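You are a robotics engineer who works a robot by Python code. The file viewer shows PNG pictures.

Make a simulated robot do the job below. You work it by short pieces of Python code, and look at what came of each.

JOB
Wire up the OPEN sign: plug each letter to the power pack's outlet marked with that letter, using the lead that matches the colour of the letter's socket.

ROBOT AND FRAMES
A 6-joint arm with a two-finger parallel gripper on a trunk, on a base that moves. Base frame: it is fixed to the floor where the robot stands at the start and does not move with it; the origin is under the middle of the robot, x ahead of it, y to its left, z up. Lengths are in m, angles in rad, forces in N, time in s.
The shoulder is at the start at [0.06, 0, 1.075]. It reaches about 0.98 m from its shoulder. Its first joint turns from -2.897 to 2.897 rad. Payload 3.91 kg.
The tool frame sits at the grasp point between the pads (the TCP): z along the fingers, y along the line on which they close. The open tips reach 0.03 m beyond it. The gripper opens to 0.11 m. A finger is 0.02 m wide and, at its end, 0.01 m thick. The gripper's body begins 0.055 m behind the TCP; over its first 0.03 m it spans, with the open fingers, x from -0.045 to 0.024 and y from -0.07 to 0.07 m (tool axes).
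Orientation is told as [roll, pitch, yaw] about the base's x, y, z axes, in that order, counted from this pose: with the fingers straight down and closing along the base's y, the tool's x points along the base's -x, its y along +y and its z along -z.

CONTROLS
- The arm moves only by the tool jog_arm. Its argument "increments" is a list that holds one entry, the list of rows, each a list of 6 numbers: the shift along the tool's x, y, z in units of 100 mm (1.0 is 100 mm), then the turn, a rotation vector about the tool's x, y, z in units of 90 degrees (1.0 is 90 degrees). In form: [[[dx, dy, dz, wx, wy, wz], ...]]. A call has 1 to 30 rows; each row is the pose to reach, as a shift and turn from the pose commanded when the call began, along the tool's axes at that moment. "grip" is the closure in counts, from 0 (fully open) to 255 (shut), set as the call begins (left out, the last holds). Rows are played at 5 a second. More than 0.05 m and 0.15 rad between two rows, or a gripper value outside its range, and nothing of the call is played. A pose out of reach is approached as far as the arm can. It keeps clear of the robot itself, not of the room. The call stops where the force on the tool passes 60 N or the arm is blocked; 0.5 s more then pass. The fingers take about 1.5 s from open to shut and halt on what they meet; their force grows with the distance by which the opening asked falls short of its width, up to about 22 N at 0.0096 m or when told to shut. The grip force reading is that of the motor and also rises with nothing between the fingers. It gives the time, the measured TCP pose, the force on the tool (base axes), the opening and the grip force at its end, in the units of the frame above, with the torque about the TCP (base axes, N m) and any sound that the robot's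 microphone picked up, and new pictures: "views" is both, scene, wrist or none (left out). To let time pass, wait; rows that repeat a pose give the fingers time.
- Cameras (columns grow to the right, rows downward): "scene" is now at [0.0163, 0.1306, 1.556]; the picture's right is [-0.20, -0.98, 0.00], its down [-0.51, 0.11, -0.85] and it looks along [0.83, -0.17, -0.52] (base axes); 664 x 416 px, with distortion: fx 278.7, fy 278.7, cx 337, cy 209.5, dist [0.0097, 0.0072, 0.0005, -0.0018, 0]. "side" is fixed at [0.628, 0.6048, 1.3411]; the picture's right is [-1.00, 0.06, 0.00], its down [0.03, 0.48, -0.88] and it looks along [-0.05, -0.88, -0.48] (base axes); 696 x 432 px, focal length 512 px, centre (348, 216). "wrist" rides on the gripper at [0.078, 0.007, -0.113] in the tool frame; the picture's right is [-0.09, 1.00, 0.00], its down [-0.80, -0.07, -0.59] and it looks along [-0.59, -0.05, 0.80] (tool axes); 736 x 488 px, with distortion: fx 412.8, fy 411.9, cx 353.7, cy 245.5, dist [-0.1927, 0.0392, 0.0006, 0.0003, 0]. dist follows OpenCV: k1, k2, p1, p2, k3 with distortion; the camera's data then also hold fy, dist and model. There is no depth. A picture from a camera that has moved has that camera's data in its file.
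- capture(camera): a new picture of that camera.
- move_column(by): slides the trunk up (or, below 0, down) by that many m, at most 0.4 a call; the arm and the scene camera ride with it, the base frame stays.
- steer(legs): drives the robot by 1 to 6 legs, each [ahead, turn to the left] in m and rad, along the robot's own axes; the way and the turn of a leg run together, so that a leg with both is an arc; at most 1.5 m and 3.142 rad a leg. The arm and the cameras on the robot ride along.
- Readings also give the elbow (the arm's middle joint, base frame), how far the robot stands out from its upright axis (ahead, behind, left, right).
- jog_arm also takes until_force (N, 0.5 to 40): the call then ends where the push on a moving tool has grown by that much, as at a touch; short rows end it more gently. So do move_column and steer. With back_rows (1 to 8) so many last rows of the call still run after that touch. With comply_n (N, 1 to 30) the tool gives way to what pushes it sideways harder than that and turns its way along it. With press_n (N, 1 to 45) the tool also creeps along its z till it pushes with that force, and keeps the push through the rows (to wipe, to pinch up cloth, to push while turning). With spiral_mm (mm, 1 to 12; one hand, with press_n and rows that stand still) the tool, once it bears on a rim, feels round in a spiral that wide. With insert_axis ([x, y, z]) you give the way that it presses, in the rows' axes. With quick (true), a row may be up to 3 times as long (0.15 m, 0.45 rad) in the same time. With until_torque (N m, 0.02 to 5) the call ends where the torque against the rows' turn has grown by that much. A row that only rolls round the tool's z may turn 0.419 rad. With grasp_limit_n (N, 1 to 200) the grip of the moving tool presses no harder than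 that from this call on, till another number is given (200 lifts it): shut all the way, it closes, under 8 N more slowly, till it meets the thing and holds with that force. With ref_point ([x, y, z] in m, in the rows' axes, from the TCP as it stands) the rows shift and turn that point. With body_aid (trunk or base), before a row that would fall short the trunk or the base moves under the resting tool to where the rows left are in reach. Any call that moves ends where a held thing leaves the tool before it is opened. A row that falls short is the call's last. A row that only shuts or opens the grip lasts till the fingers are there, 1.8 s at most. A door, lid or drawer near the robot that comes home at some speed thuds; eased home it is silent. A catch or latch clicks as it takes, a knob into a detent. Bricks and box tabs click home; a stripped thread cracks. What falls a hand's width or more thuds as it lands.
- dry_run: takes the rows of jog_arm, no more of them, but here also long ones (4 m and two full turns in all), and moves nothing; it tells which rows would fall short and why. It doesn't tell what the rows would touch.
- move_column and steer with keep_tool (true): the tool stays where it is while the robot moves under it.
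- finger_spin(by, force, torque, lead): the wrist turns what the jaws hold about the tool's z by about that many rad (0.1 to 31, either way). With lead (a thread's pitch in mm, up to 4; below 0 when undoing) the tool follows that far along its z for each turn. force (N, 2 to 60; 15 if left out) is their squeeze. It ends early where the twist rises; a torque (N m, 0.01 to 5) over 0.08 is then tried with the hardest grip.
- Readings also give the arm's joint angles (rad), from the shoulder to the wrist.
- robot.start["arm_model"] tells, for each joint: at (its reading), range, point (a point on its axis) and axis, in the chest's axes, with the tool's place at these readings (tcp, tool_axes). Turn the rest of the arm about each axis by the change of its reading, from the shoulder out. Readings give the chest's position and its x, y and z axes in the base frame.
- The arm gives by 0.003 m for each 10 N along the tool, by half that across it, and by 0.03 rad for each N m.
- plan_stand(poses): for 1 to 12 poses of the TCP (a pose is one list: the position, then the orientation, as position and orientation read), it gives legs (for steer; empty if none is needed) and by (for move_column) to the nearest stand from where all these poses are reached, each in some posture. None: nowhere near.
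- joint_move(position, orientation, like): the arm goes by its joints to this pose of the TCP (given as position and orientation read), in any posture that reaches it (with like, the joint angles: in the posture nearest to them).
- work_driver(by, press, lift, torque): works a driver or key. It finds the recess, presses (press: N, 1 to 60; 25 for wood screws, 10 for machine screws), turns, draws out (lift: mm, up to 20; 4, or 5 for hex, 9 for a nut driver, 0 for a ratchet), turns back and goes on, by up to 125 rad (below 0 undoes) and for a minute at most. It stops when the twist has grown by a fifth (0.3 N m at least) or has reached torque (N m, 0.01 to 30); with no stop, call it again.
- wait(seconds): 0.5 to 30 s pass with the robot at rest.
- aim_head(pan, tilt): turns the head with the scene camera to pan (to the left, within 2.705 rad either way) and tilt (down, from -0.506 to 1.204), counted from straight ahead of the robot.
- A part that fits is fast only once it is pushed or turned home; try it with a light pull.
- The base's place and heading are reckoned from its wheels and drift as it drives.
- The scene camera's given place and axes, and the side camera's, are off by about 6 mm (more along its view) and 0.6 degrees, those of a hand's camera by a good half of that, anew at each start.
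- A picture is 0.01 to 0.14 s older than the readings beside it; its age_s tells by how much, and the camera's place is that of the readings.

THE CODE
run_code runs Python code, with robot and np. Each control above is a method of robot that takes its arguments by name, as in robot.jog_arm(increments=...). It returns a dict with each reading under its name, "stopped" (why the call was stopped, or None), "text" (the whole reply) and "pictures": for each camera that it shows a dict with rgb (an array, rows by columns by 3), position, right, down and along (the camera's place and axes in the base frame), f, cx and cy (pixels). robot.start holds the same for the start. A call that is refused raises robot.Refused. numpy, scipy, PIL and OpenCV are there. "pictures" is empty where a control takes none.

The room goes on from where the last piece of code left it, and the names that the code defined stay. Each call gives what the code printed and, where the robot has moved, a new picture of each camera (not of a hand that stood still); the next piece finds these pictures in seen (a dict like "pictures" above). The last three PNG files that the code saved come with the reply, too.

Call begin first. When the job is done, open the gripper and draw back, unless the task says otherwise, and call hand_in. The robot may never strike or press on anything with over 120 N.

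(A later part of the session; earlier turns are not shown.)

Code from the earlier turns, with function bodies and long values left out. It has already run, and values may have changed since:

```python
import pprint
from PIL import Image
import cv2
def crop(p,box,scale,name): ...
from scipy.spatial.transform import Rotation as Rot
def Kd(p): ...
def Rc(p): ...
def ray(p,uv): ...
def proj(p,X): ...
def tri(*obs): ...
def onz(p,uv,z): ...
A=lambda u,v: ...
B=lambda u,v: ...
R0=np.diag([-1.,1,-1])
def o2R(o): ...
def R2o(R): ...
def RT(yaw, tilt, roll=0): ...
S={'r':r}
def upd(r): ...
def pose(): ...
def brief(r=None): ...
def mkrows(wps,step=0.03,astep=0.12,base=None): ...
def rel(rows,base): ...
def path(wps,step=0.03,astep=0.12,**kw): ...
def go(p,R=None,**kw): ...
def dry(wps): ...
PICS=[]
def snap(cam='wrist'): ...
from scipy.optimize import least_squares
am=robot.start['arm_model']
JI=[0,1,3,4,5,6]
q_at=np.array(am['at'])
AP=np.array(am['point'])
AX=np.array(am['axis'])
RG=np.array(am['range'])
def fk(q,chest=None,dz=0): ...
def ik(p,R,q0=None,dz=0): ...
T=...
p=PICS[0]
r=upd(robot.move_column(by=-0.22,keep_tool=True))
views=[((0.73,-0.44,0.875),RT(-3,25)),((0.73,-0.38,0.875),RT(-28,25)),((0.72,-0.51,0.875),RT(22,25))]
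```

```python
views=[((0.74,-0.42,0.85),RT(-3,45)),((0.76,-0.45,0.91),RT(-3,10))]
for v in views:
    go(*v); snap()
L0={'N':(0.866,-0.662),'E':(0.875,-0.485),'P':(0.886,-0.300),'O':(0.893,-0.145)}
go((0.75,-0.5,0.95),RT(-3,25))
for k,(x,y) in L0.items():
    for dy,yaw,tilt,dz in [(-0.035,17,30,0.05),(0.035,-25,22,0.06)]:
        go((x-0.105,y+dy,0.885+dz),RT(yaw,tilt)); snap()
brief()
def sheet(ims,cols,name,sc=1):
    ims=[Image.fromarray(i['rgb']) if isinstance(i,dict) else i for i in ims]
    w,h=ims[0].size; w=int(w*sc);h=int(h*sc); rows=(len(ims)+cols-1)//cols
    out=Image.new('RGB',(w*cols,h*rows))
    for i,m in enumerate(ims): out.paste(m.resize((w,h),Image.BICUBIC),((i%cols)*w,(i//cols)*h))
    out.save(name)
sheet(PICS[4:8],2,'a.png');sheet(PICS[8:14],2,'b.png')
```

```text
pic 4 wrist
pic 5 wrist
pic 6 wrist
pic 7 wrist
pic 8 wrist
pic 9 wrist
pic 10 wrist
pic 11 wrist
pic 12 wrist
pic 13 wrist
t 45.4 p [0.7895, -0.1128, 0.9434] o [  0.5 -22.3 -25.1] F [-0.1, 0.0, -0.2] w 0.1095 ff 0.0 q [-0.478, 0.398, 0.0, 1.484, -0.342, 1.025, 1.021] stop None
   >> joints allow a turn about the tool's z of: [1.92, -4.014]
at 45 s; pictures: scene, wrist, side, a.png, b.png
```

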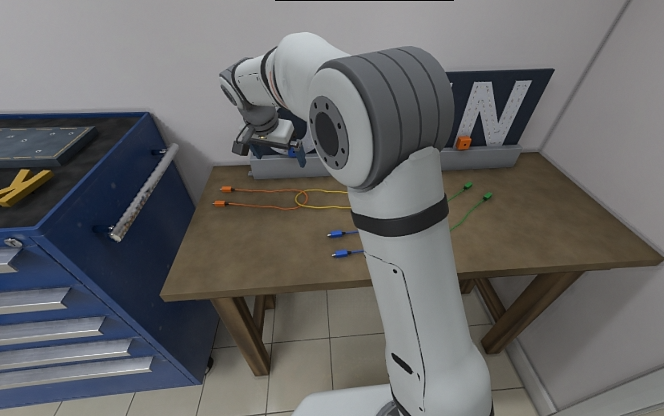

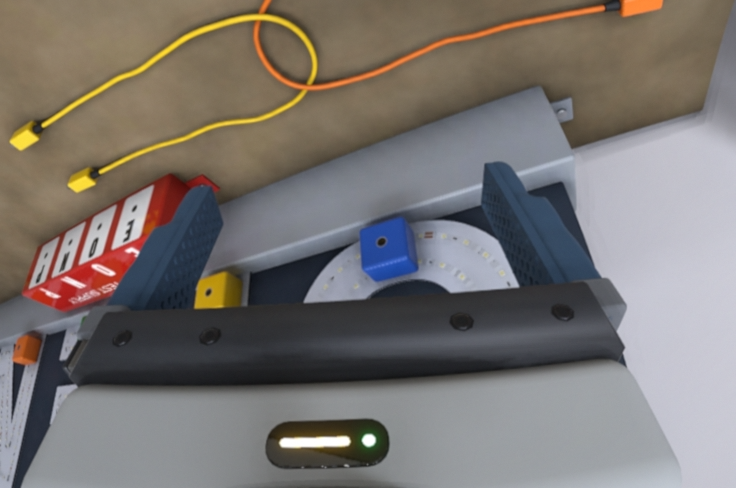

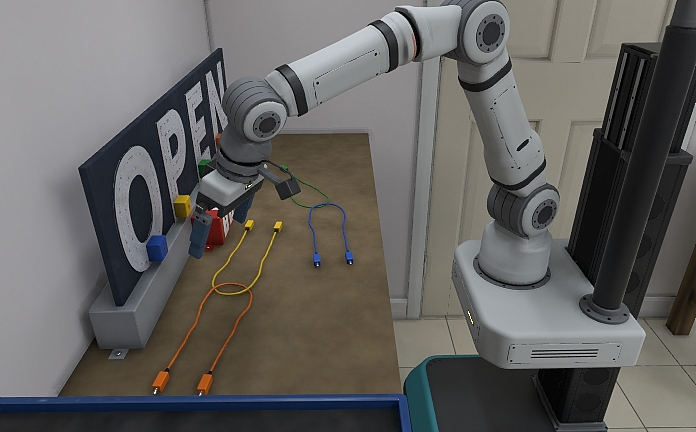

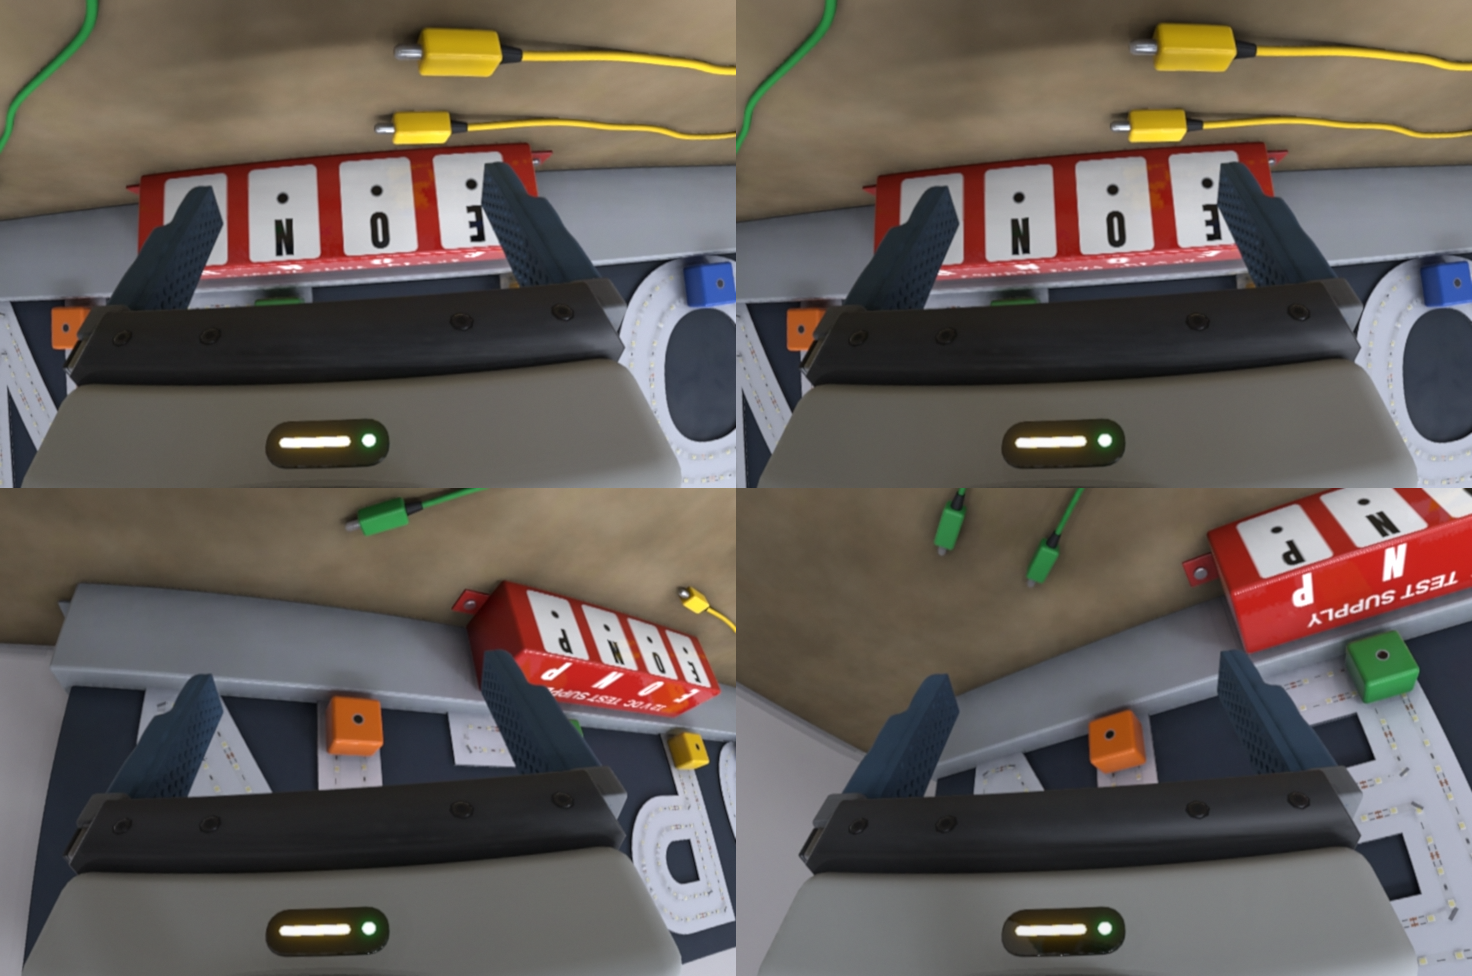

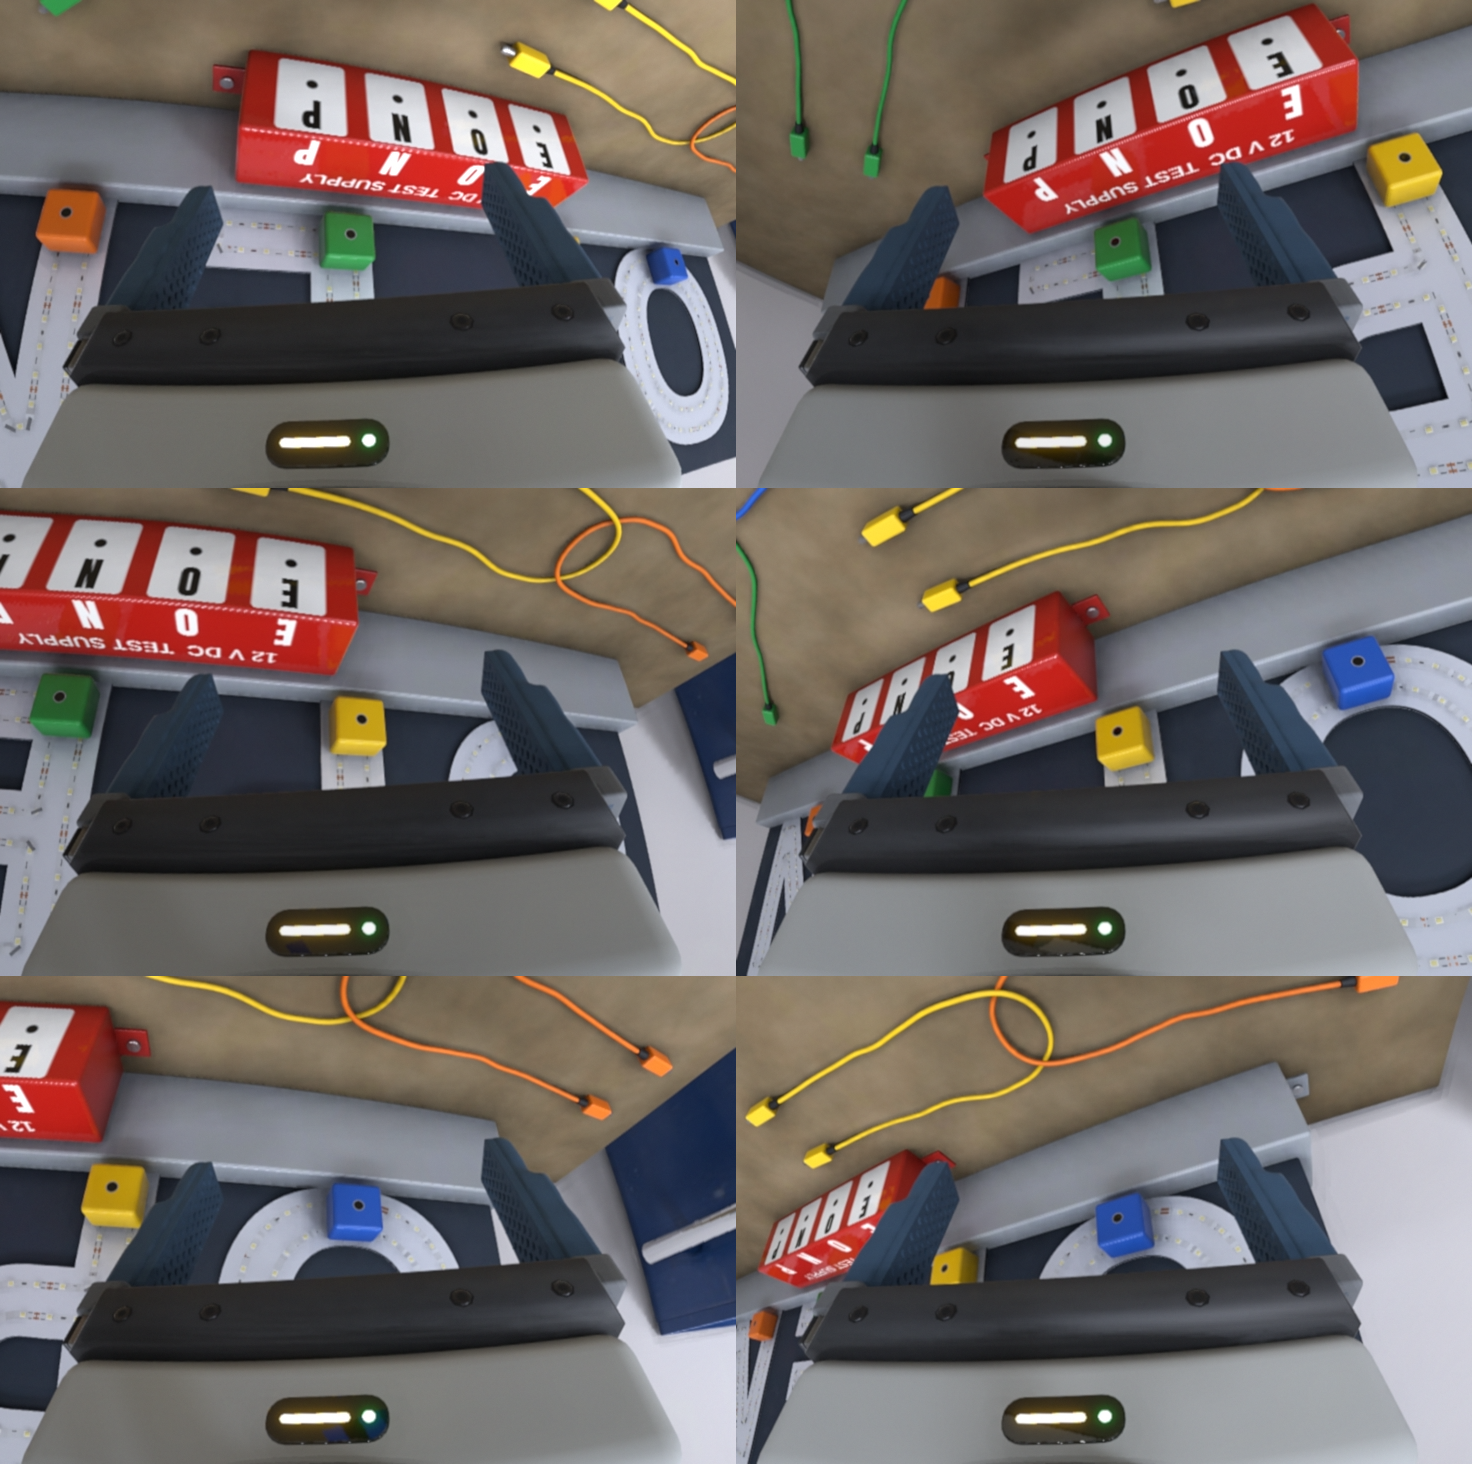

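```python
for i,p in enumerate(PICS):
    print(i,p['tcp'],np.degrees(R2o(p['R'])).round(1),p['position'],p['age_s'],p['R'].T@(p['position']-p['tcp']))
print(views)
```

```text
0 [ 0.6231 -0.4423  0.9296] [ -0.4 -19.8  -2.5] [ 0.5103 -0.4289  1.0093] 0.023 [ 0.0795  0.0076 -0.1135]
1 [ 0.7305 -0.4393  0.8751] [  0.2 -25.2  -3.1] [ 0.6134 -0.4245  0.9435] 0.023 [ 0.0775  0.0089 -0.1119]
2 [ 0.7286 -0.3805  0.8748] [  0.1 -25.3 -28.5] [ 0.6268 -0.3179  0.9445] 0.04 [ 0.0782  0.0065 -0.114 ]
3 [ 0.7227 -0.5118  0.8762] [  0.2 -25.2  22.1] [ 0.6095 -0.5502  0.9447] 0.024 [ 0.0788  0.0075 -0.1128]
4 [ 0.7396 -0.4187  0.8471] [ -0.1 -44.6  -2.9] [ 0.6039 -0.405   0.8726] 0.048 [ 0.079   0.0065 -0.1139]
5 [ 0.7388 -0.4204  0.8497] [  0.1 -43.7  -2.9] [ 0.6046 -0.4064  0.8764] 0.031 [ 0.0789  0.0073 -0.1124]
6 [ 0.7642 -0.6997  0.9334] [  0.1 -29.9  16.7] [ 0.6428 -0.7279  0.9913] 0.025 [ 0.079   0.0079 -0.1122]
7 [ 0.7593 -0.6253  0.946 ] [  0.3 -22.1 -25.3] [ 0.6568 -0.5696  1.0222] 0.025 [ 0.0793  0.0073 -0.1143]
8 [ 0.769  -0.5181  0.9327] [ -0.2 -30.   17.6] [ 0.6482 -0.5492  0.9914] 0.026 [ 0.0786  0.0065 -0.1131]
9 [ 0.7696 -0.4498  0.9479] [ -0.1 -21.9 -25.4] [ 0.668  -0.3937  1.0239] 0.042 [ 0.0791  0.0068 -0.1138]
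10 [ 0.7819 -0.3373  0.9343] [ -0.1 -30.   17.5] [ 0.6612 -0.3665  0.9919] 0.026 [ 0.0785  0.0083 -0.1119]
11 [ 0.7798 -0.2649  0.9447] [  0.  -22.1 -25.4] [ 0.6786 -0.2111  1.0194] 0.026 [ 0.0781  0.0052 -0.1122]
12 [ 0.7885 -0.1793  0.9373] [ -0.1 -29.7  17. ] [ 0.6667 -0.2097  0.9952] 0.043 [ 0.0801  0.0063 -0.1125]
13 [ 0.7895 -0.1128  0.9434] [  0.5 -22.3 -25.1] [ 0.6869 -0.0585  1.0194] 0.027 [ 0.0783  0.0067 -0.1143]
[((0.74, -0.42, 0.85), array([[-0.7061,  0.0523,  0.7061],
       [ 0.037 ,  0.9986, -0.037 ],
       [-0.7071, -0.    , -0.7071]])), ((0.76, -0.45, 0.91), array([[-0.9835,  0.0523,  0.1734],
       [ 0.0515,  0.9986, -0.0091],
       [-0.1736, -0.    , -0.9848]]))]
at 45 s; pictures: none, as the robot has not moved
```

```python
def path(wps,step=0.03,astep=0.12,**kw):
    rows=mkrows(wps,step,astep)
    while rows:
        ch,rows=rows[:30],rows[30:]
        r=upd(robot.jog_arm(increments=[rel(ch,pose())],**kw))
        if r['stopped']: print('STOPPED',r['stopped']); break
        p,R=pose(); e=np.linalg.norm(p-ch[-1][0]); ea=Rot.from_matrix(R.T@ch[-1][1]).magnitude()
        if e>0.008 or ea>0.04:
            print('SHORT',round(e,4),round(ea,3)); brief(); raise RuntimeError('short')
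    return r
def blob(p,uv,rad=7):
    g=p['rgb'].astype(float).max(2); u,v=uv
    for it in range(3):
        x0,y0=int(round(u))-rad,int(round(v))-rad
        w=g[y0:y0+2*rad+1,x0:x0+2*rad+1]
        yy,xx=np.mgrid[y0:y0+2*rad+1,x0:x0+2*rad+1]
        m=((xx-u)**2+(yy-v)**2)<=rad**2
        th=(w[m].min()+np.percentile(w[m],75))/2
        ww=np.clip(th-w,0,None)*m
        u,v=(ww*xx).sum()/ww.sum(),(ww*yy).sum()/ww.sum()
    return (u,v)
obs0={0:{'pP':(290,256),'pN':(349,252),'pO':(409,248),'pE':(468,243)},
1:{'pP':(238,226),'pN':(322,219),'pO':(409,212)},
2:{'pP':(260,258),'pN':(319,240),'pO':(391,217),'pE':(474,190)},
3:{'pP':(278,215),'pN':(360,227),'pO':(431,239),'pE':(493,249),'N':(37,328)},
4:{'pN':(282,197),'pO':(376,190),'pE':(471,184),'N':(66,327),'O':(720,284)},
6:{'N':(357,231),'pP':(556,126),'pN':(606,140)},
7:{'N':(373,246),'E':(646,167),'pP':(540,42),'pN':(628,14)},
8:{'N':(66,212),'E':(350,234),'pP':(312,84),'pN':(398,99),'pO':(473,114),'pE':(537,129)},
9:{'E':(380,242),'P':(669,157),'pP':(298,134),'pN':(365,104),'pO':(445,73),'pE':(531,41)},
10:{'E':(59,208),'P':(361,231),'pN':(100,55),'pO':(196,63),'pE':(291,75)},
11:{'P':(381,243),'O':(621,173),'pE':(273,144)},
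12:{'P':(112,211),'O':(358,229),'pE':(32,52)},
13:{'O':(381,242),'P':(208,292)}}
obs={i:{k:blob(PICS[i],uv,6) for k,uv in d.items()} for i,d in obs0.items()}
names=['pE','pO','pN','pP','O','P','E','N']
H={}
for k in names:
    H[k],e=tri(*[(PICS[i],d[k]) for i,d in obs.items() if k in d]); print(k,H[k],e)
def corr(p,c):
    q=dict(p); R=Rc(p); q['position']=np.array(p['position'])+R@c[:3]; R2=R@Rot.from_rotvec(c[3:6]).as_matrix()
    q['right'],q['down'],q['along']=R2.T; return q
idx=list(obs)
def res(x):
    c=x[:6]; X=dict(zip(names,x[6:30].reshape(-1,3))); D=x[30:].reshape(-1,6); out=[]
    for j,i in enumerate(idx):
        q=corr(corr(PICS[i],c),D[j])
        for k,uv in obs[i].items(): out+=list((proj(q,X[k])[0]-uv)/0.3)
    return np.r_[out,c[:3]/0.004,c[3:]/0.007,(D[:,:3]/0.0005).ravel(),(D[:,3:]/0.002).ravel()]
o=least_squares(res,np.r_[np.zeros(6),np.array([H[k] for k in names]).ravel(),np.zeros(6*len(idx))],x_scale=0.001)
C=o.x[:6]; print('C',C,o.cost,len(o.fun)); cov=np.linalg.inv(o.jac.T@o.jac); sg=np.sqrt(np.diag(cov)); print(sg[:12])
H=dict(zip(names,o.x[6:30].reshape(-1,3))); pprint.pprint(H); print(o.x[30:].reshape(-1,6)*1000)
```

```text
pE [ 0.8369 -0.3586  0.8031] [0.0023, 0.0028, 0.0003, 0.002, 0.0016, 0.0013, 0.0037, 0.0023, 0.003]
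pO [ 0.8332 -0.4141  0.8039] [0.0022, 0.0012, 0.0028, 0.0004, 0.0015, 0.0019, 0.0014, 0.004]
pN [ 0.8316 -0.47    0.8027] [0.0019, 0.0018, 0.0032, 0.0016, 0.0022, 0.0014, 0.0021, 0.0018, 0.0018, 0.0037]
pP [ 0.8281 -0.5258  0.8028] [0.0014, 0.0025, 0.0025, 0.0023, 0.0015, 0.0021, 0.0026, 0.0012]
O [ 0.9004 -0.1521  0.8763] [0.0023, 0.0021, 0.0033, 0.0004]
P [ 0.8916 -0.3046  0.877 ] [0.0021, 0.0021, 0.0029, 0.0031, 0.0005]
E [ 0.886  -0.4921  0.8755] [0.0018, 0.0016, 0.0028, 0.003]
N [ 0.8745 -0.6689  0.8771] [0.0021, 0.0008, 0.0008, 0.0034, 0.0017]
C [ 0.0021 -0.0015 -0.0077 -0.0085  0.0029  0.0019] 15.007003633901444 190
[0.0006 0.0016 0.0009 0.0019 0.0016 0.0014 0.0006 0.0007 0.0016 0.0006
 0.0007 0.0016]
{'E': array([ 0.8796, -0.4889,  0.8799]),
 'N': array([ 0.8703, -0.6672,  0.8797]),
 'O': array([ 0.8962, -0.1472,  0.8799]),
 'P': array([ 0.8883, -0.3015,  0.8801]),
 'pE': array([ 0.833 , -0.3547,  0.806 ]),
 'pN': array([ 0.8276, -0.4666,  0.8057]),
 'pO': array([ 0.8302, -0.4106,  0.806 ]),
 'pP': array([ 0.8248, -0.5226,  0.8057])}
[[ 0.122  -0.0132 -0.034   0.0982  0.774   0.3376]
 [-0.5775  0.2526 -0.4318 -0.9821 -2.8294 -0.4583]
 [ 0.3736  0.0186  0.1516  0.239   1.9207  0.6202]
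 [ 0.044  -0.1387  0.2706  0.6961  0.5219  0.0756]
 [-0.033  -0.1085 -0.0698  0.3229  0.7475 -0.6858]
 [ 0.0556  0.3236 -0.1107 -1.1957  0.7136  0.0519]
 [ 0.0015 -0.1345  0.2874  0.3962 -0.6579  0.2518]
 [ 0.4358 -0.1173 -0.1882  0.3686  1.2139  0.7685]
 [-0.1256 -0.1897  0.3427 -0.2953 -0.9476 -1.4902]
 [-0.3444 -0.0785 -0.1527  0.5452 -1.3779 -0.0375]
 [ 0.364   0.145  -0.3317 -0.2703  1.6715  0.1997]
 [-0.1257  0.3087  0.2302 -1.7446 -0.5132  0.7321]
 [-0.1575 -0.2903 -0.0838  1.129  -1.0002 -0.2067]]
at 45 s; pictures: none, as the robot has not moved
```

```python
from PIL import ImageDraw
def cw(p): return corr(p,C)
def view(p,box,scale,name=None,marks=(),lines=(),rot=False):
    im=Image.fromarray(p['rgb']).crop(box); im=im.resize((int(im.width*scale),int(im.height*scale)),Image.BICUBIC); d=ImageDraw.Draw(im)
    f=lambda uv:((uv[0]+.5-box[0])*scale,(uv[1]+.5-box[1])*scale)
    for uv in marks:
        x,y=f(uv); d.line([x-5,y,x+5,y],fill=(255,0,255)); d.line([x,y-5,x,y+5],fill=(255,0,255))
    for a,b in lines: d.line([*f(a),*f(b)],fill=(0,255,255))
    if name: im.save(name)
    return im
ims=[]
p=PICS[4]
tp=[p['tcp']+p['R']@np.array([x,y,0.03]) for x in(-.01,.01) for y in (-.0548,.0548)]
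ims=[view(p,(160,140,260,240),6,marks=proj(cw(p),tp)),view(p,(450,140,550,240),6,marks=proj(cw(p),tp))]
sheet(ims,2,'a.png')
sheet([view(PICS[4],(380,10,540,100),6),view(PICS[2],(290,15,450,105),6),view(PICS[1],(410,10,570,100),6),view(PICS[3],(480,90,640,180),6)],2,'b.png')
```

```text
at 45 s; pictures: a.png, b.png
```

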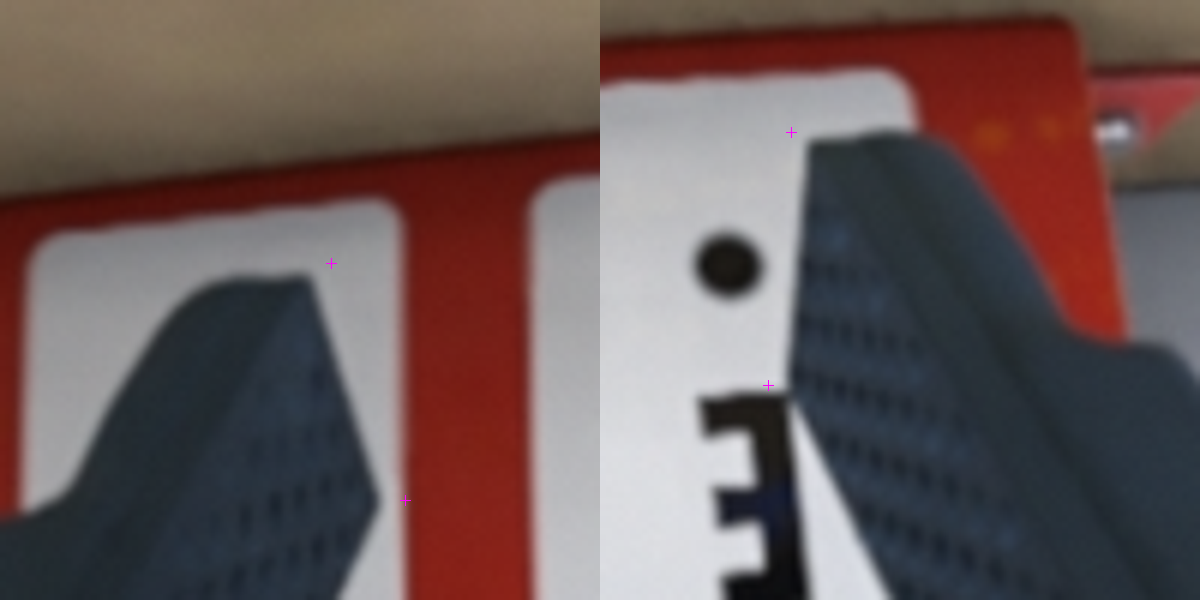

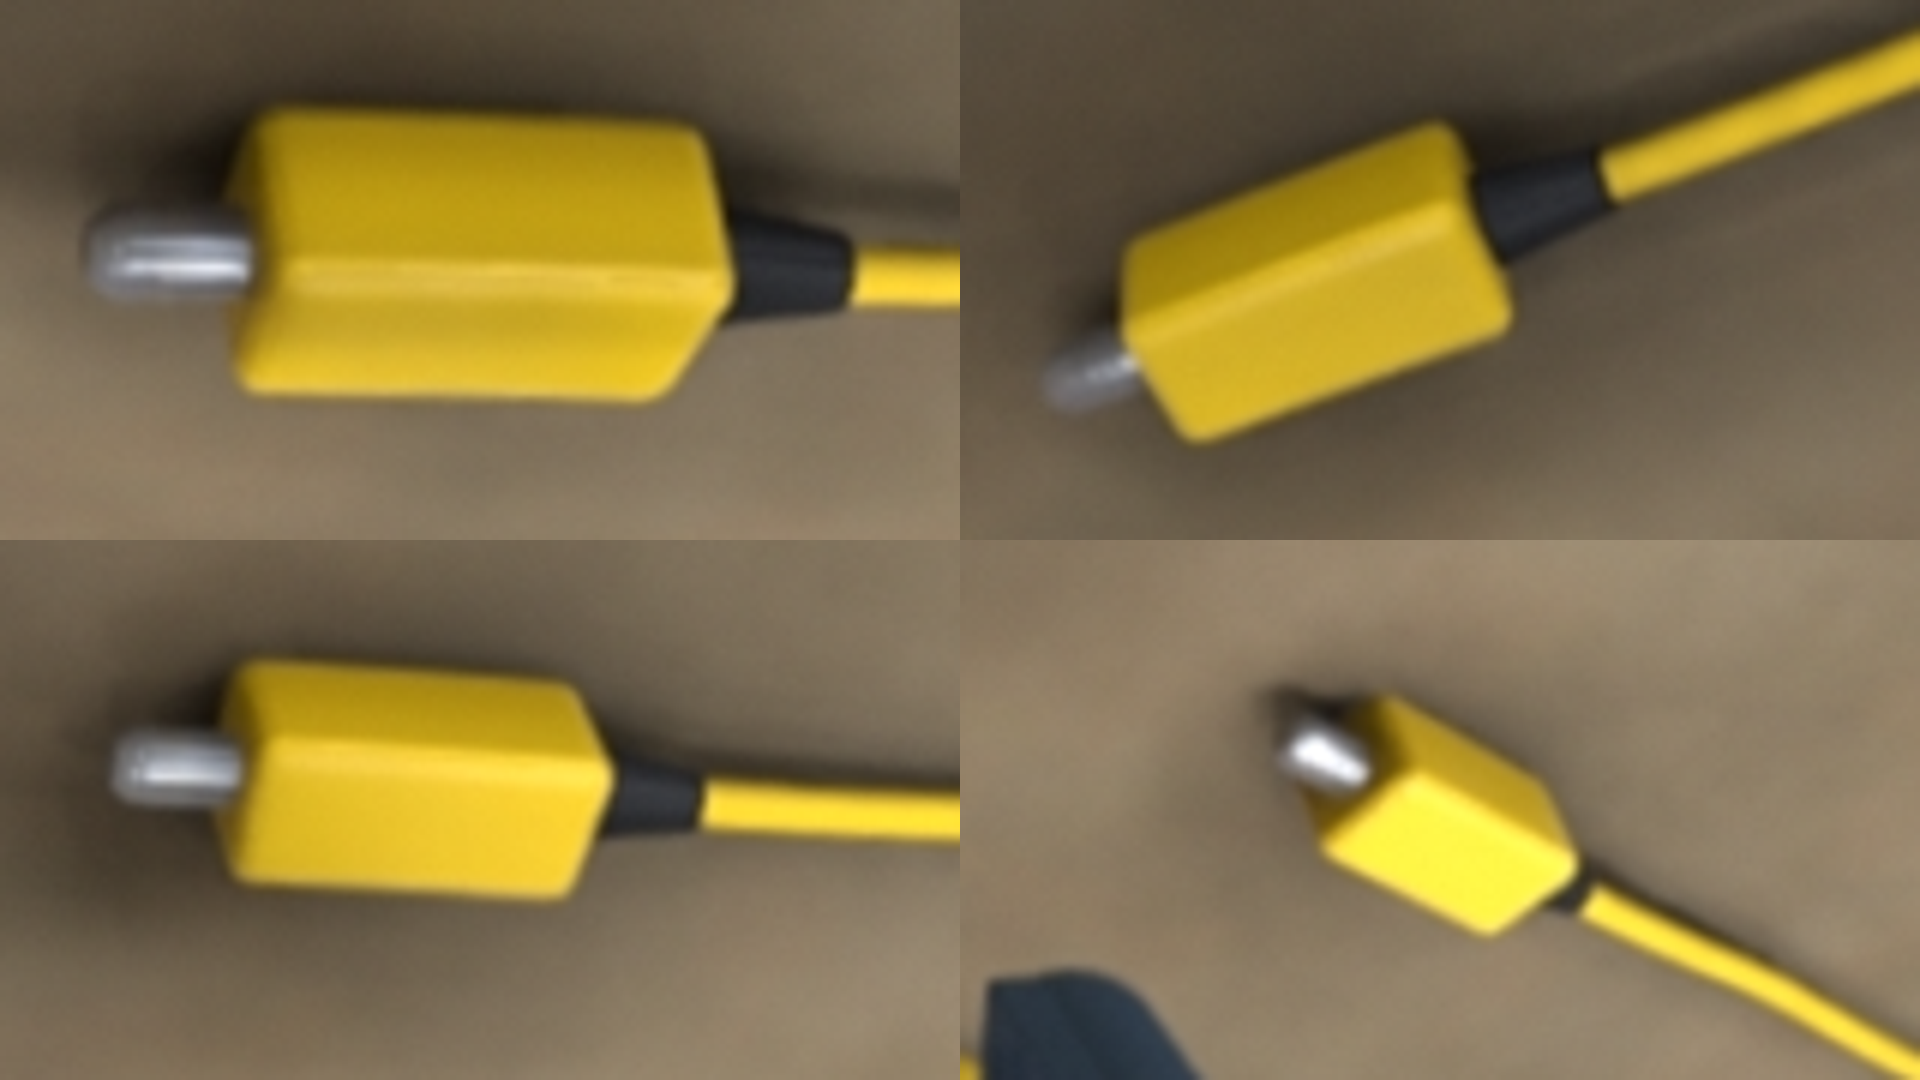

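```python
org={4:(380,10,0,0),2:(290,15,960,0),1:(410,10,0,540),3:(480,90,960,540)}
def U(i,x,y): a=org[i]; return (cw(PICS[i]),(a[0]+(x-a[2])/6-.5,a[1]+(y-a[3])/6-.5))
F={'tip':[(4,92,256),(2,1052,385),(1,116,768),(3,1300,742)],'junction':[(4,853,279),(2,1612,176),(1,703,804),(3,1590,900)],
'top near front':[(4,283,275),(2,1127,338),(1,265,752),(3,1418,770)],'top near rear':[(4,733,283),(2,1460,200),(1,614,772),(3,1578,862)],
'top far front':[(4,240,392),(2,1192,446),(1,235,882),(3,1320,850)],'top far rear':[(4,658,402),(2,1516,322),(1,568,898),(3,1490,938)],
'bot near front':[(4,266,108),(2,1125,245),(1,243,660),(3,1385,693)],'bot near rear':[(4,698,126),(2,1448,118),(1,572,684),(3,1540,783)]}
for k,v in F.items(): print(k,*tri(*[U(*a) for a in v]))
# camera in tool, mean
Ms=[(p['R'].T@(cw(p)['position']-p['tcp']),p['R'].T@Rc(cw(p))) for p in PICS]
tc=np.mean([m[0] for m in Ms],0); Rtc=Rot.from_matrix([m[1] for m in Ms]).mean().as_matrix(); print(tc,Rtc)
CT=dict(PICS[4]); CT['position']=tc; CT['right'],CT['down'],CT['along']=Rtc.T
for uv,x in [((160+310/6-.5,140+275/6-.5),.01),((160+380/6-.5,140+500/6-.5),-.01),((450+208/6-.5,140+142/6-.5),.01),((450+187/6-.5,140+395/6-.5),-.01)]:
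    print(onz(CT,uv,0.03))
```

```text
tip [ 0.7215 -0.3964  0.7881] [0.0002, 0.0004, 0.0005, 0.0002]
junction [ 0.729  -0.3503  0.7886] [0.0002, 0.0003, 0.0004, 0.0003]
top near front [ 0.718  -0.3864  0.7927] [0.0001, 0.0003, 0.0006, 0.0006]
top near rear [ 0.7226 -0.3598  0.792 ] [0.0003, 0.0004, 0.0007, 0.0005]
top far front [ 0.7298 -0.3884  0.7928] [0.0002, 0.0006, 0.0009, 0.0007]
top far rear [ 0.7341 -0.3619  0.7929] [0.0005, 0.0005, 0.0007, 0.0005]
bot near front [ 0.7176 -0.3861  0.7819] [0.0002, 0.0005, 0.0007, 0.0005]
bot near rear [ 0.7227 -0.36    0.781 ] [0.0002, 0.0003, 0.0007, 0.0005]
[ 0.0843  0.0097 -0.1183] [[-0.0873 -0.7957 -0.5993]
 [ 0.9962 -0.072  -0.0495]
 [-0.0037 -0.6013  0.799 ]]
[ 0.0096 -0.0557  0.03  ]
[-0.0093 -0.0558  0.03  ]
[0.0096 0.0562 0.03  ]
[-0.0103  0.0564  0.03  ]
at 45 s; pictures: none, as the robot has not moved
```

```python
TILT=15
go((0.72,-0.05,0.90),RT(84,TILT),grip=174); brief()
go((0.70,0.0,0.83),RT(84,TILT)); brief()
r=go((0.70,0.0,0.803),RT(84,TILT),step=0.002,until_force=2.5); brief()
p_,R_=pose(); print('lowest',(p_+R_@[0.01,0,0.03]))
go((0.70,0.0,0.86),RT(84,TILT)); brief()
go((0.83,0.055,0.885),RT(84,TILT),grip=0); brief(); snap()
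```

```text
t 49.2 p [0.7176, -0.0472, 0.9016] o [  0.4 -14.8  83.9] F [-0.3, -0.4, -0.1] w 0.0347 ff 0.1 q [-0.449, 0.391, 0.0, 1.59, 0.265, 1.051, -1.176] stop None
   >> joints allow a turn about the tool's z of: [4.189, -1.745]
t 50.3 p [0.7027, 0.0, 0.8283] o [ -0.1 -15.4  84.2] F [0.2, -0.1, -0.8] w 0.0347 ff 0.0 q [-0.539, 0.475, 0.0, 1.672, 0.29, 0.862, -1.143] stop None
   >> joints allow a turn about the tool's z of: [4.014, -1.745]
STOPPED stopped in row 12: the force on the tool changed by as much as was asked; the commanded pose now lies on the row's line, as far along as the tool got
t 53.1 p [0.6974, -0.004, 0.8117] o [  0.1 -14.8  84.1] F [0.2, -0.1, 1.4] w 0.0347 ff 0.1 q [-0.543, 0.485, 0.0, 1.703, 0.29, 0.824, -1.148] stop stopped in row 12: the force on the tool changed by as much as was asked; the commanded pose now lies on the row's line, as far along as the tool got
   >> joints allow a turn about the tool's z of: [4.014, -1.745]
   >> stopped in row 12: the force on the tool changed by as much as was asked; the commanded pose now lies on the row's line, as far along as the tool got
lowest [ 0.6972 -0.006   0.7801]
t 53.9 p [0.6993, -0.0006, 0.8613] o [ -0.1 -14.8  84.1] F [-0.5, -0.2, 0.8] w 0.0347 ff 0.0 q [-0.545, 0.438, 0.0, 1.632, 0.262, 0.937, -1.103] stop None
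   >> joints allow a turn about the tool's z of: [4.014, -1.92]
t 55.4 p [0.829, 0.0567, 0.8856] o [  0.3 -15.   83.7] F [-0.2, -0.3, 0.3] w 0.11 ff 0.1 q [-0.524, 0.815, 0.0, 0.915, 0.229, 1.274, -1.028] stop None
   >> joints allow a turn about the tool's z of: [4.014, -1.92]
pic 14 wrist
at 55 s; pictures: scene, wrist, side
```

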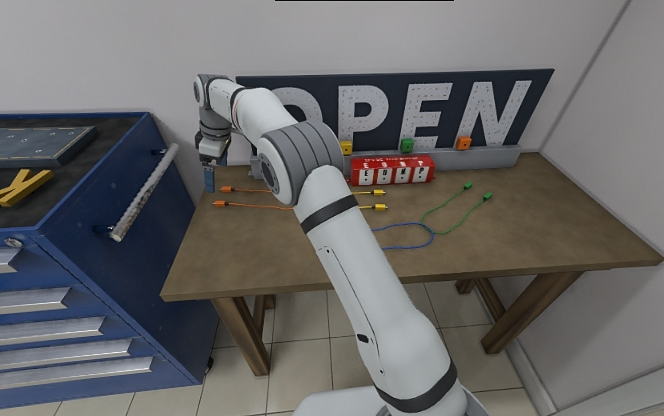

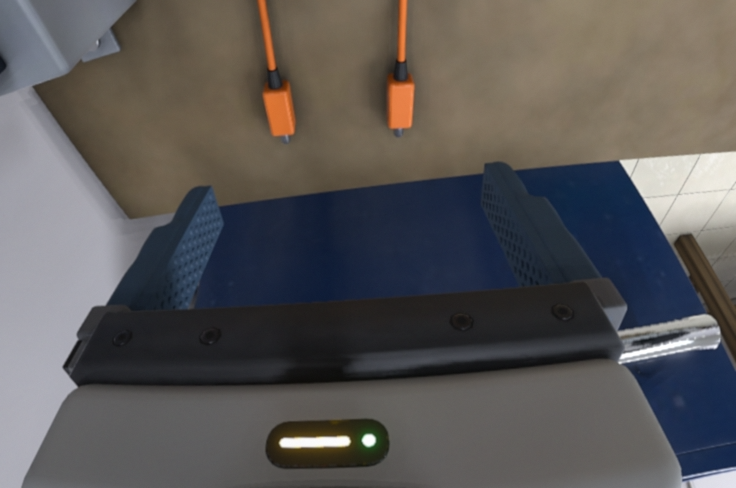

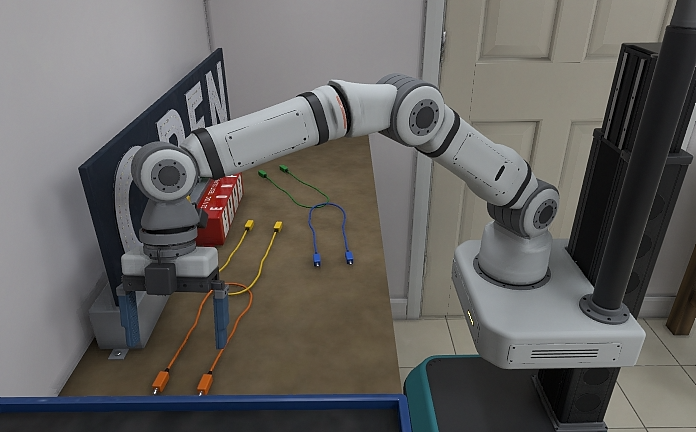

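```python
def camtcp(p):
    q=cw(p); R=Rc(q)@Rtc.T; return q['position']-R@tc, R
rec=[]
for i in range(8):
    d=0.05 if i%2==0 else -0.05
    r=upd(robot.jog_arm(increments=[[[0,0,-d,0,0,0],[0,0,0,0,0,0],[0,0,0,0,0,0]]],views='wrist'))
    a,Ra=pose(); b,Rb,_=fk(r['joint angles']); c,Rcc=camtcp(r['pictures']['wrist'])
    rec.append(np.r_[a,b,c,R2o(Ra),R2o(Rb),R2o(Rcc)])
    print(r['joint angles'],r['chest position'],blob(r['pictures']['wrist'],(400,70),9))
rec=np.array(rec); print(rec.mean(0).reshape(-1,3)); print(rec.std(0).reshape(-1,3)*1000); print((rec-rec.mean(0))[:,:9]*1000)
```

```text
[-0.524, 0.82, 0.0, 0.906, 0.229, 1.276, -1.028] [0.1556, -0.3136, 0.858] (np.float64(399.9748295752491), np.float64(69.26114315679077))
[-0.524, 0.822, 0.0, 0.904, 0.229, 1.276, -1.028] [0.1554, -0.3137, 0.858] (np.float64(400.3299161230196), np.float64(68.47996272134203))
[-0.525, 0.822, 0.0, 0.904, 0.229, 1.276, -1.026] [0.1554, -0.3137, 0.858] (np.float64(399.16300940438873), np.float64(67.99059561128527))
[-0.524, 0.82, 0.0, 0.908, 0.229, 1.272, -1.028] [0.1555, -0.3137, 0.858] (np.float64(399.8857782754759), np.float64(70.11758118701007))
[-0.524, 0.817, 0.0, 0.911, 0.229, 1.274, -1.028] [0.1554, -0.3137, 0.858] (np.float64(397.98851909184725), np.float64(69.09726522187823))
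[-0.524, 0.819, 0.0, 0.909, 0.229, 1.272, -1.028] [0.1554, -0.3137, 0.858] (np.float64(398.85232558139535), np.float64(69.32558139534883))
[-0.522, 0.82, 0.0, 0.906, 0.229, 1.276, -1.028] [0.1555, -0.3137, 0.858] (np.float64(400.424043715847), np.float64(70.33770491803278))
[-0.524, 0.819, 0.0, 0.913, 0.229, 1.271, -1.03] [0.1553, -0.3138, 0.858] (np.float64(399.00625), np.float64(71.30625))
[[ 0.8316  0.058   0.8838]
 [ 0.8306  0.0584  0.885 ]
 [ 0.8313  0.0586  0.8838]
 [ 0.0048 -0.2632  1.461 ]
 [ 0.0031 -0.2631  1.4606]
 [ 0.003  -0.2623  1.4598]]
[[0.3733 1.1581 0.7096]
 [0.4782 0.566  0.5773]
 [0.4855 0.8152 0.8916]
 [0.9682 0.9682 0.    ]
 [0.804  0.4867 0.7659]
 [0.5901 0.8928 0.4482]]
[[-0.375   0.5125 -0.2125  0.0889  0.1933  0.3653 -0.1032 -0.0616  0.9057]
 [-0.175   0.9125 -0.3125  0.3166  0.3161 -0.06    0.0396  0.2805  0.7599]
 [ 0.125   2.4125 -0.7125 -0.0558  0.9342 -0.1659  0.0699  0.5526 -0.624 ]
 [ 0.525  -0.0875 -0.5125  0.3429  0.2171 -0.2219 -0.3536 -0.7345 -1.8672]
 [-0.375  -0.6875  0.9875 -0.783  -0.2941  0.7831 -0.3959 -0.1921  0.8462]
 [ 0.325  -0.7875 -0.2125  0.0259  0.1027  0.0962  0.4429  1.2944  0.4869]
 [ 0.425  -1.3875  1.3875  0.734  -1.1405  0.4711  0.9703 -1.5764 -0.2077]
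 [-0.475  -0.8875 -0.4125 -0.6695 -0.329  -1.2679 -0.67    0.4373 -0.2999]]
at 62 s; pictures: scene, wrist, side
```

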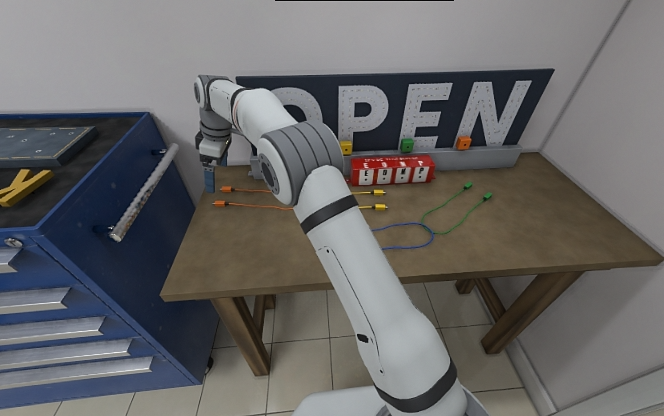

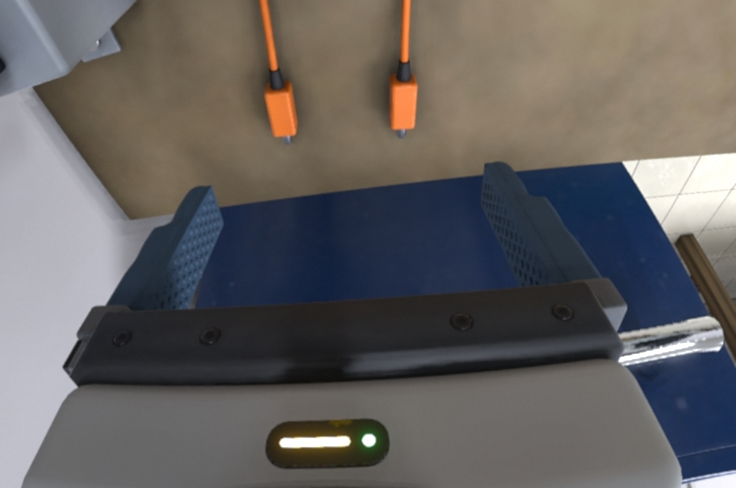

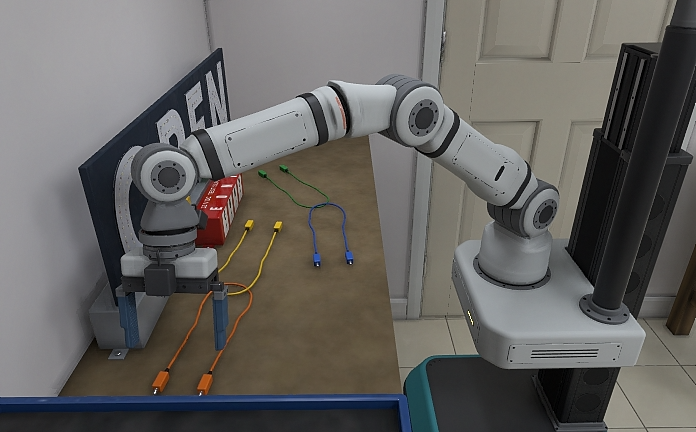

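```python
S['cmd']=(rec.mean(0)[:3],o2R(rec.mean(0)[9:12]))
def cmd(): return S['cmd']
def fuse(pred,g=0.4):
    p,R=pose(); S['cmd']=(pred[0]+g*(p-pred[0]), pred[1]@Rot.from_rotvec(g*Rot.from_matrix(pred[1].T@R).as_rotvec()).as_matrix())
def path(wps,step=0.03,astep=0.12,g=0.4,settle=2,check=True,**kw):
    rows=mkrows(wps,step,astep,base=cmd()); rows+= [rows[-1]]*settle
    while rows:
        ch,rows=rows[:30],rows[30:]
        r=upd(robot.jog_arm(increments=[rel(ch,cmd())],**kw))
        if r['stopped']: S['cmd']=pose(); print('STOPPED',r['stopped']); break
        p,R=pose(); e=np.linalg.norm(p-ch[-1][0]); ea=Rot.from_matrix(R.T@ch[-1][1]).magnitude()
        if check and (e>0.008 or ea>0.04):
            S['cmd']=pose(); print('SHORT',round(e,4),round(ea,3)); brief(); raise RuntimeError('short')
        fuse(ch[-1],g if not rows else 0)
    return r
def go(p,R=None,**kw): return path([(p,R)],**kw)
def grip(w,n=1,**kw):
    c=int(np.clip(round(255*(1-w/0.11)),0,255))
    return upd(robot.jog_arm(increments=[[[0]*6]*n],grip=c,**kw))
HUE={'orange':(4,16),'yellow':(19,32),'green':(55,85),'blue':(103,120)}
def cmask(p,col):
    h=cv2.cvtColor(p['rgb'],cv2.COLOR_RGB2HSV); a,b=HUE[col]
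    return ((h[...,0]>=a)&(h[...,0]<=b)&(h[...,1]>(150 if col!='green' else 110))&(h[...,2]>(85 if col=='blue' else 50))).astype(np.uint8)
def contour(p,col,uv,k=5):
    m=cv2.morphologyEx(cmask(p,col),cv2.MORPH_OPEN,np.ones((k,k),np.uint8)); n,lab=cv2.connectedComponents(m)
    l=lab[int(uv[1]),int(uv[0])]; assert l>0
    mm=cv2.resize((lab==l).astype(np.uint8),None,fx=4,fy=4,interpolation=cv2.INTER_NEAREST)
    c=max(cv2.findContours(mm,cv2.RETR_EXTERNAL,cv2.CHAIN_APPROX_NONE)[0],key=len)[::3,0,:]
    return (c+.5)/4-.5
SG=np.array([[i,j,k] for i in(-1,1) for j in(-1,1) for k in(-1,1)])
def boxpts(c,Rp,dim): return c+(SG*np.array(dim)/2)@Rp.T
def sdist(cam,P,cont):
    uv=proj(cam,P); hull=uv[cv2.convexHull(uv.astype(np.float32),returnPoints=False)[:,0]]
    e=np.roll(hull,-1,0)-hull; n=np.c_[e[:,1],-e[:,0]]/np.linalg.norm(e,axis=1)[:,None]
    n*=np.sign(((hull-hull.mean(0))*n).sum(1))[:,None]
    return np.max(cont@n.T-(hull*n).sum(1),axis=1)
Rz=lambda a:Rot.from_euler('z',a).as_matrix()
cs=[(cw(PICS[i]),contour(PICS[i],'yellow',uv)) for i,uv in [(4,(460,50)),(2,(350,62)),(1,(478,50)),(3,(560,135)),(0,(452,148))]]
o=least_squares(lambda x:np.concatenate([sdist(c,boxpts(x[:3],Rz(x[3]),x[4:]),k) for c,k in cs]),[0.726,-0.374,0.787,-1.73,0.028,0.014,0.013],loss='soft_l1',x_scale=[.001]*3+[.05]+[.001]*3)
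print(o.x,np.std(o.fun))
```

```text
[ 0.7254 -0.374   0.7875 -1.7373  0.0263  0.0125  0.0115] 1.5859570673892833
at 62 s; pictures: none, as the robot has not moved
```

```python
DIM=[0.0265,0.0127,0.012]; ZP=0.7872
def fitplug(p,col,uv,yaw0,show=None):
    c=cw(p); k=contour(p,col,uv); x0=onz(c,uv,ZP)
    o=least_squares(lambda x:sdist(c,boxpts(np.r_[x[:2],ZP],Rz(x[2]),DIM),k),[x0[0],x0[1],np.radians(yaw0)],loss='soft_l1',x_scale=[.001,.001,.05])
    P=np.r_[o.x[:2],ZP]; print(col,P,round(np.degrees(o.x[2]),1),'rms',round(np.std(o.fun),2))
    if show: drawplug(p,P,Rz(o.x[2]),show)
    return P,np.degrees(o.x[2])
def drawplug(p,P,Rp,name,marks=(),half=60,sc=7):
    c=cw(p); uv=proj(c,boxpts(P,Rp,DIM)); L=[(uv[i],uv[j]) for i in range(8) for j in range(i) if np.abs(SG[i]-SG[j]).sum()==2]
    m=proj(c,[P+Rp[:,0]*0.0235,P-Rp[:,0]*0.023,*marks]); u,v=proj(c,P)[0].astype(int)
    return view(p,(u-half,v-half,u+half,v+half),sc,name,marks=m,lines=L)
def grasp_pose(P,yaw,tilt=None,fwd=0.009):
    tilt=tilt or TILT; d=Rz(np.radians(yaw))[:,0]
    z=0.7802+0.0012+0.03*np.cos(np.radians(tilt))+0.01*np.sin(np.radians(tilt))
    return np.r_[(P-d*fwd)[:2],z],RT(yaw,tilt)
p=snap()
P1,y1=fitplug(p,'orange',(281,112),84,'a.png'); P2,y2=fitplug(p,'orange',(404,105),84,'b.png')
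gp,gR=grasp_pose(P1,y1)
q,e=ik(gp,gR,S['r']['joint angles']); qq=np.zeros(7);qq[JI]=q; print(q,e,fk(qq)[2][4])
```

```text
pic 15 wrist
orange [0.8649 0.0636 0.7872] 81.3 rms 1.65
orange [0.8016 0.0722 0.7872] 83.0 rms 1.8
[-0.5004  0.9466  0.8618  0.2299  1.1895 -1.0281] 3.711225482655888e-13 [0.8555 0.0022 1.011 ]
at 62 s; pictures: a.png, b.png
```

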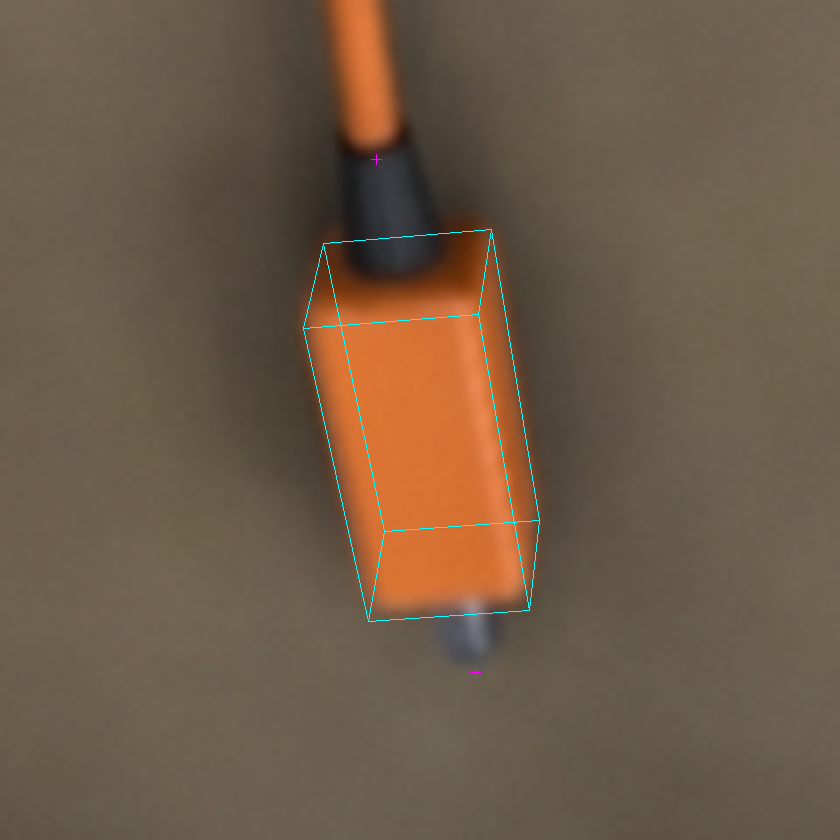

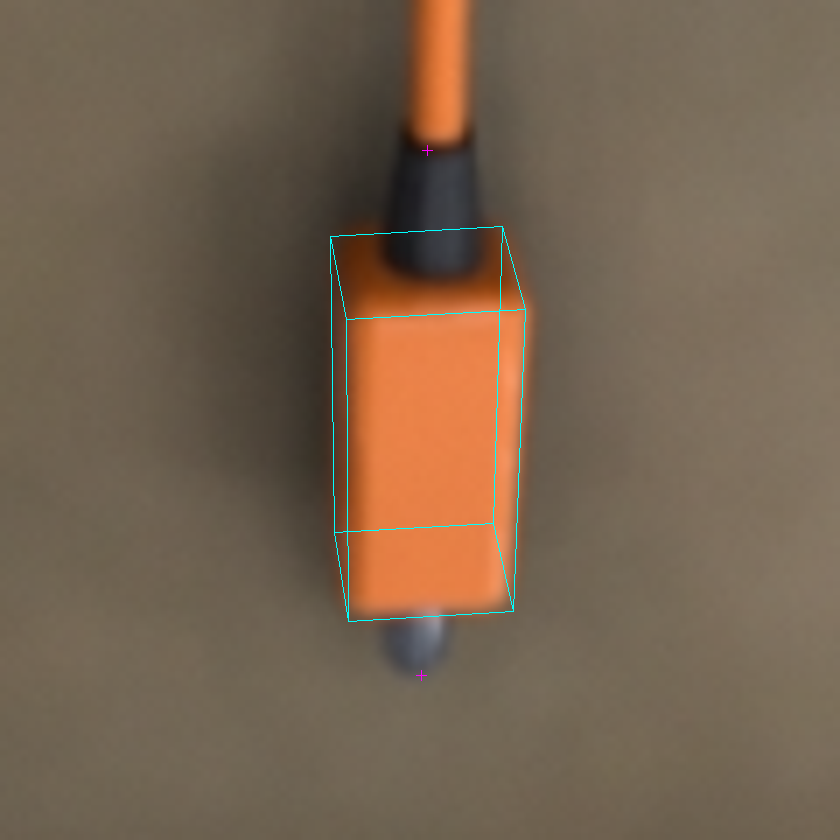

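```python
gp,gR=grasp_pose(P1-0.0008*Rz(np.radians(y1))[:,0],y1)
go(gp+[0,0,0.03],gR,grip=174); brief(); p=snap()
uv=proj(cw(p),P1)[0]; P1,y1=fitplug(p,'orange',uv,y1,'a.png')
gp,gR=grasp_pose(P1-0.0008*Rz(np.radians(y1))[:,0],y1)
go(gp,gR,step=0.006); brief(); print(gp); p=snap(); drawplug(p,P1,Rz(np.radians(y1)),'b.png',half=80,sc=5)
```

```text
t 62.9 p [0.8621, 0.0534, 0.8448] o [ -0.1 -15.   81.4] F [0.7, 0.4, 0.4] w 0.0351 ff 0.1 q [-0.503, 0.922, 0.0, 0.82, 0.223, 1.253, -1.012] stop None
   >> mean force: [0.11, -0.26, -0.21]
   >> joints allow a turn about the tool's z of: [4.014, -1.92]
pic 16 wrist
orange [0.8654 0.0625 0.7872] 82.0 rms 2.47
t 64.5 p [0.8643, 0.0525, 0.8145] o [ -0.1 -15.1  81.8] F [-0.1, -0.6, -0.3] w 0.0351 ff 0.0 q [-0.499, 0.942, 0.0, 0.866, 0.23, 1.19, -1.04] stop None
   >> mean force: [-0.43, -0.13, -0.04]
   >> joints allow a turn about the tool's z of: [4.014, -1.92]
[0.8641 0.0528 0.813 ]
pic 17 wrist
at 65 s; pictures: scene, wrist, side, a.png, b.png
```

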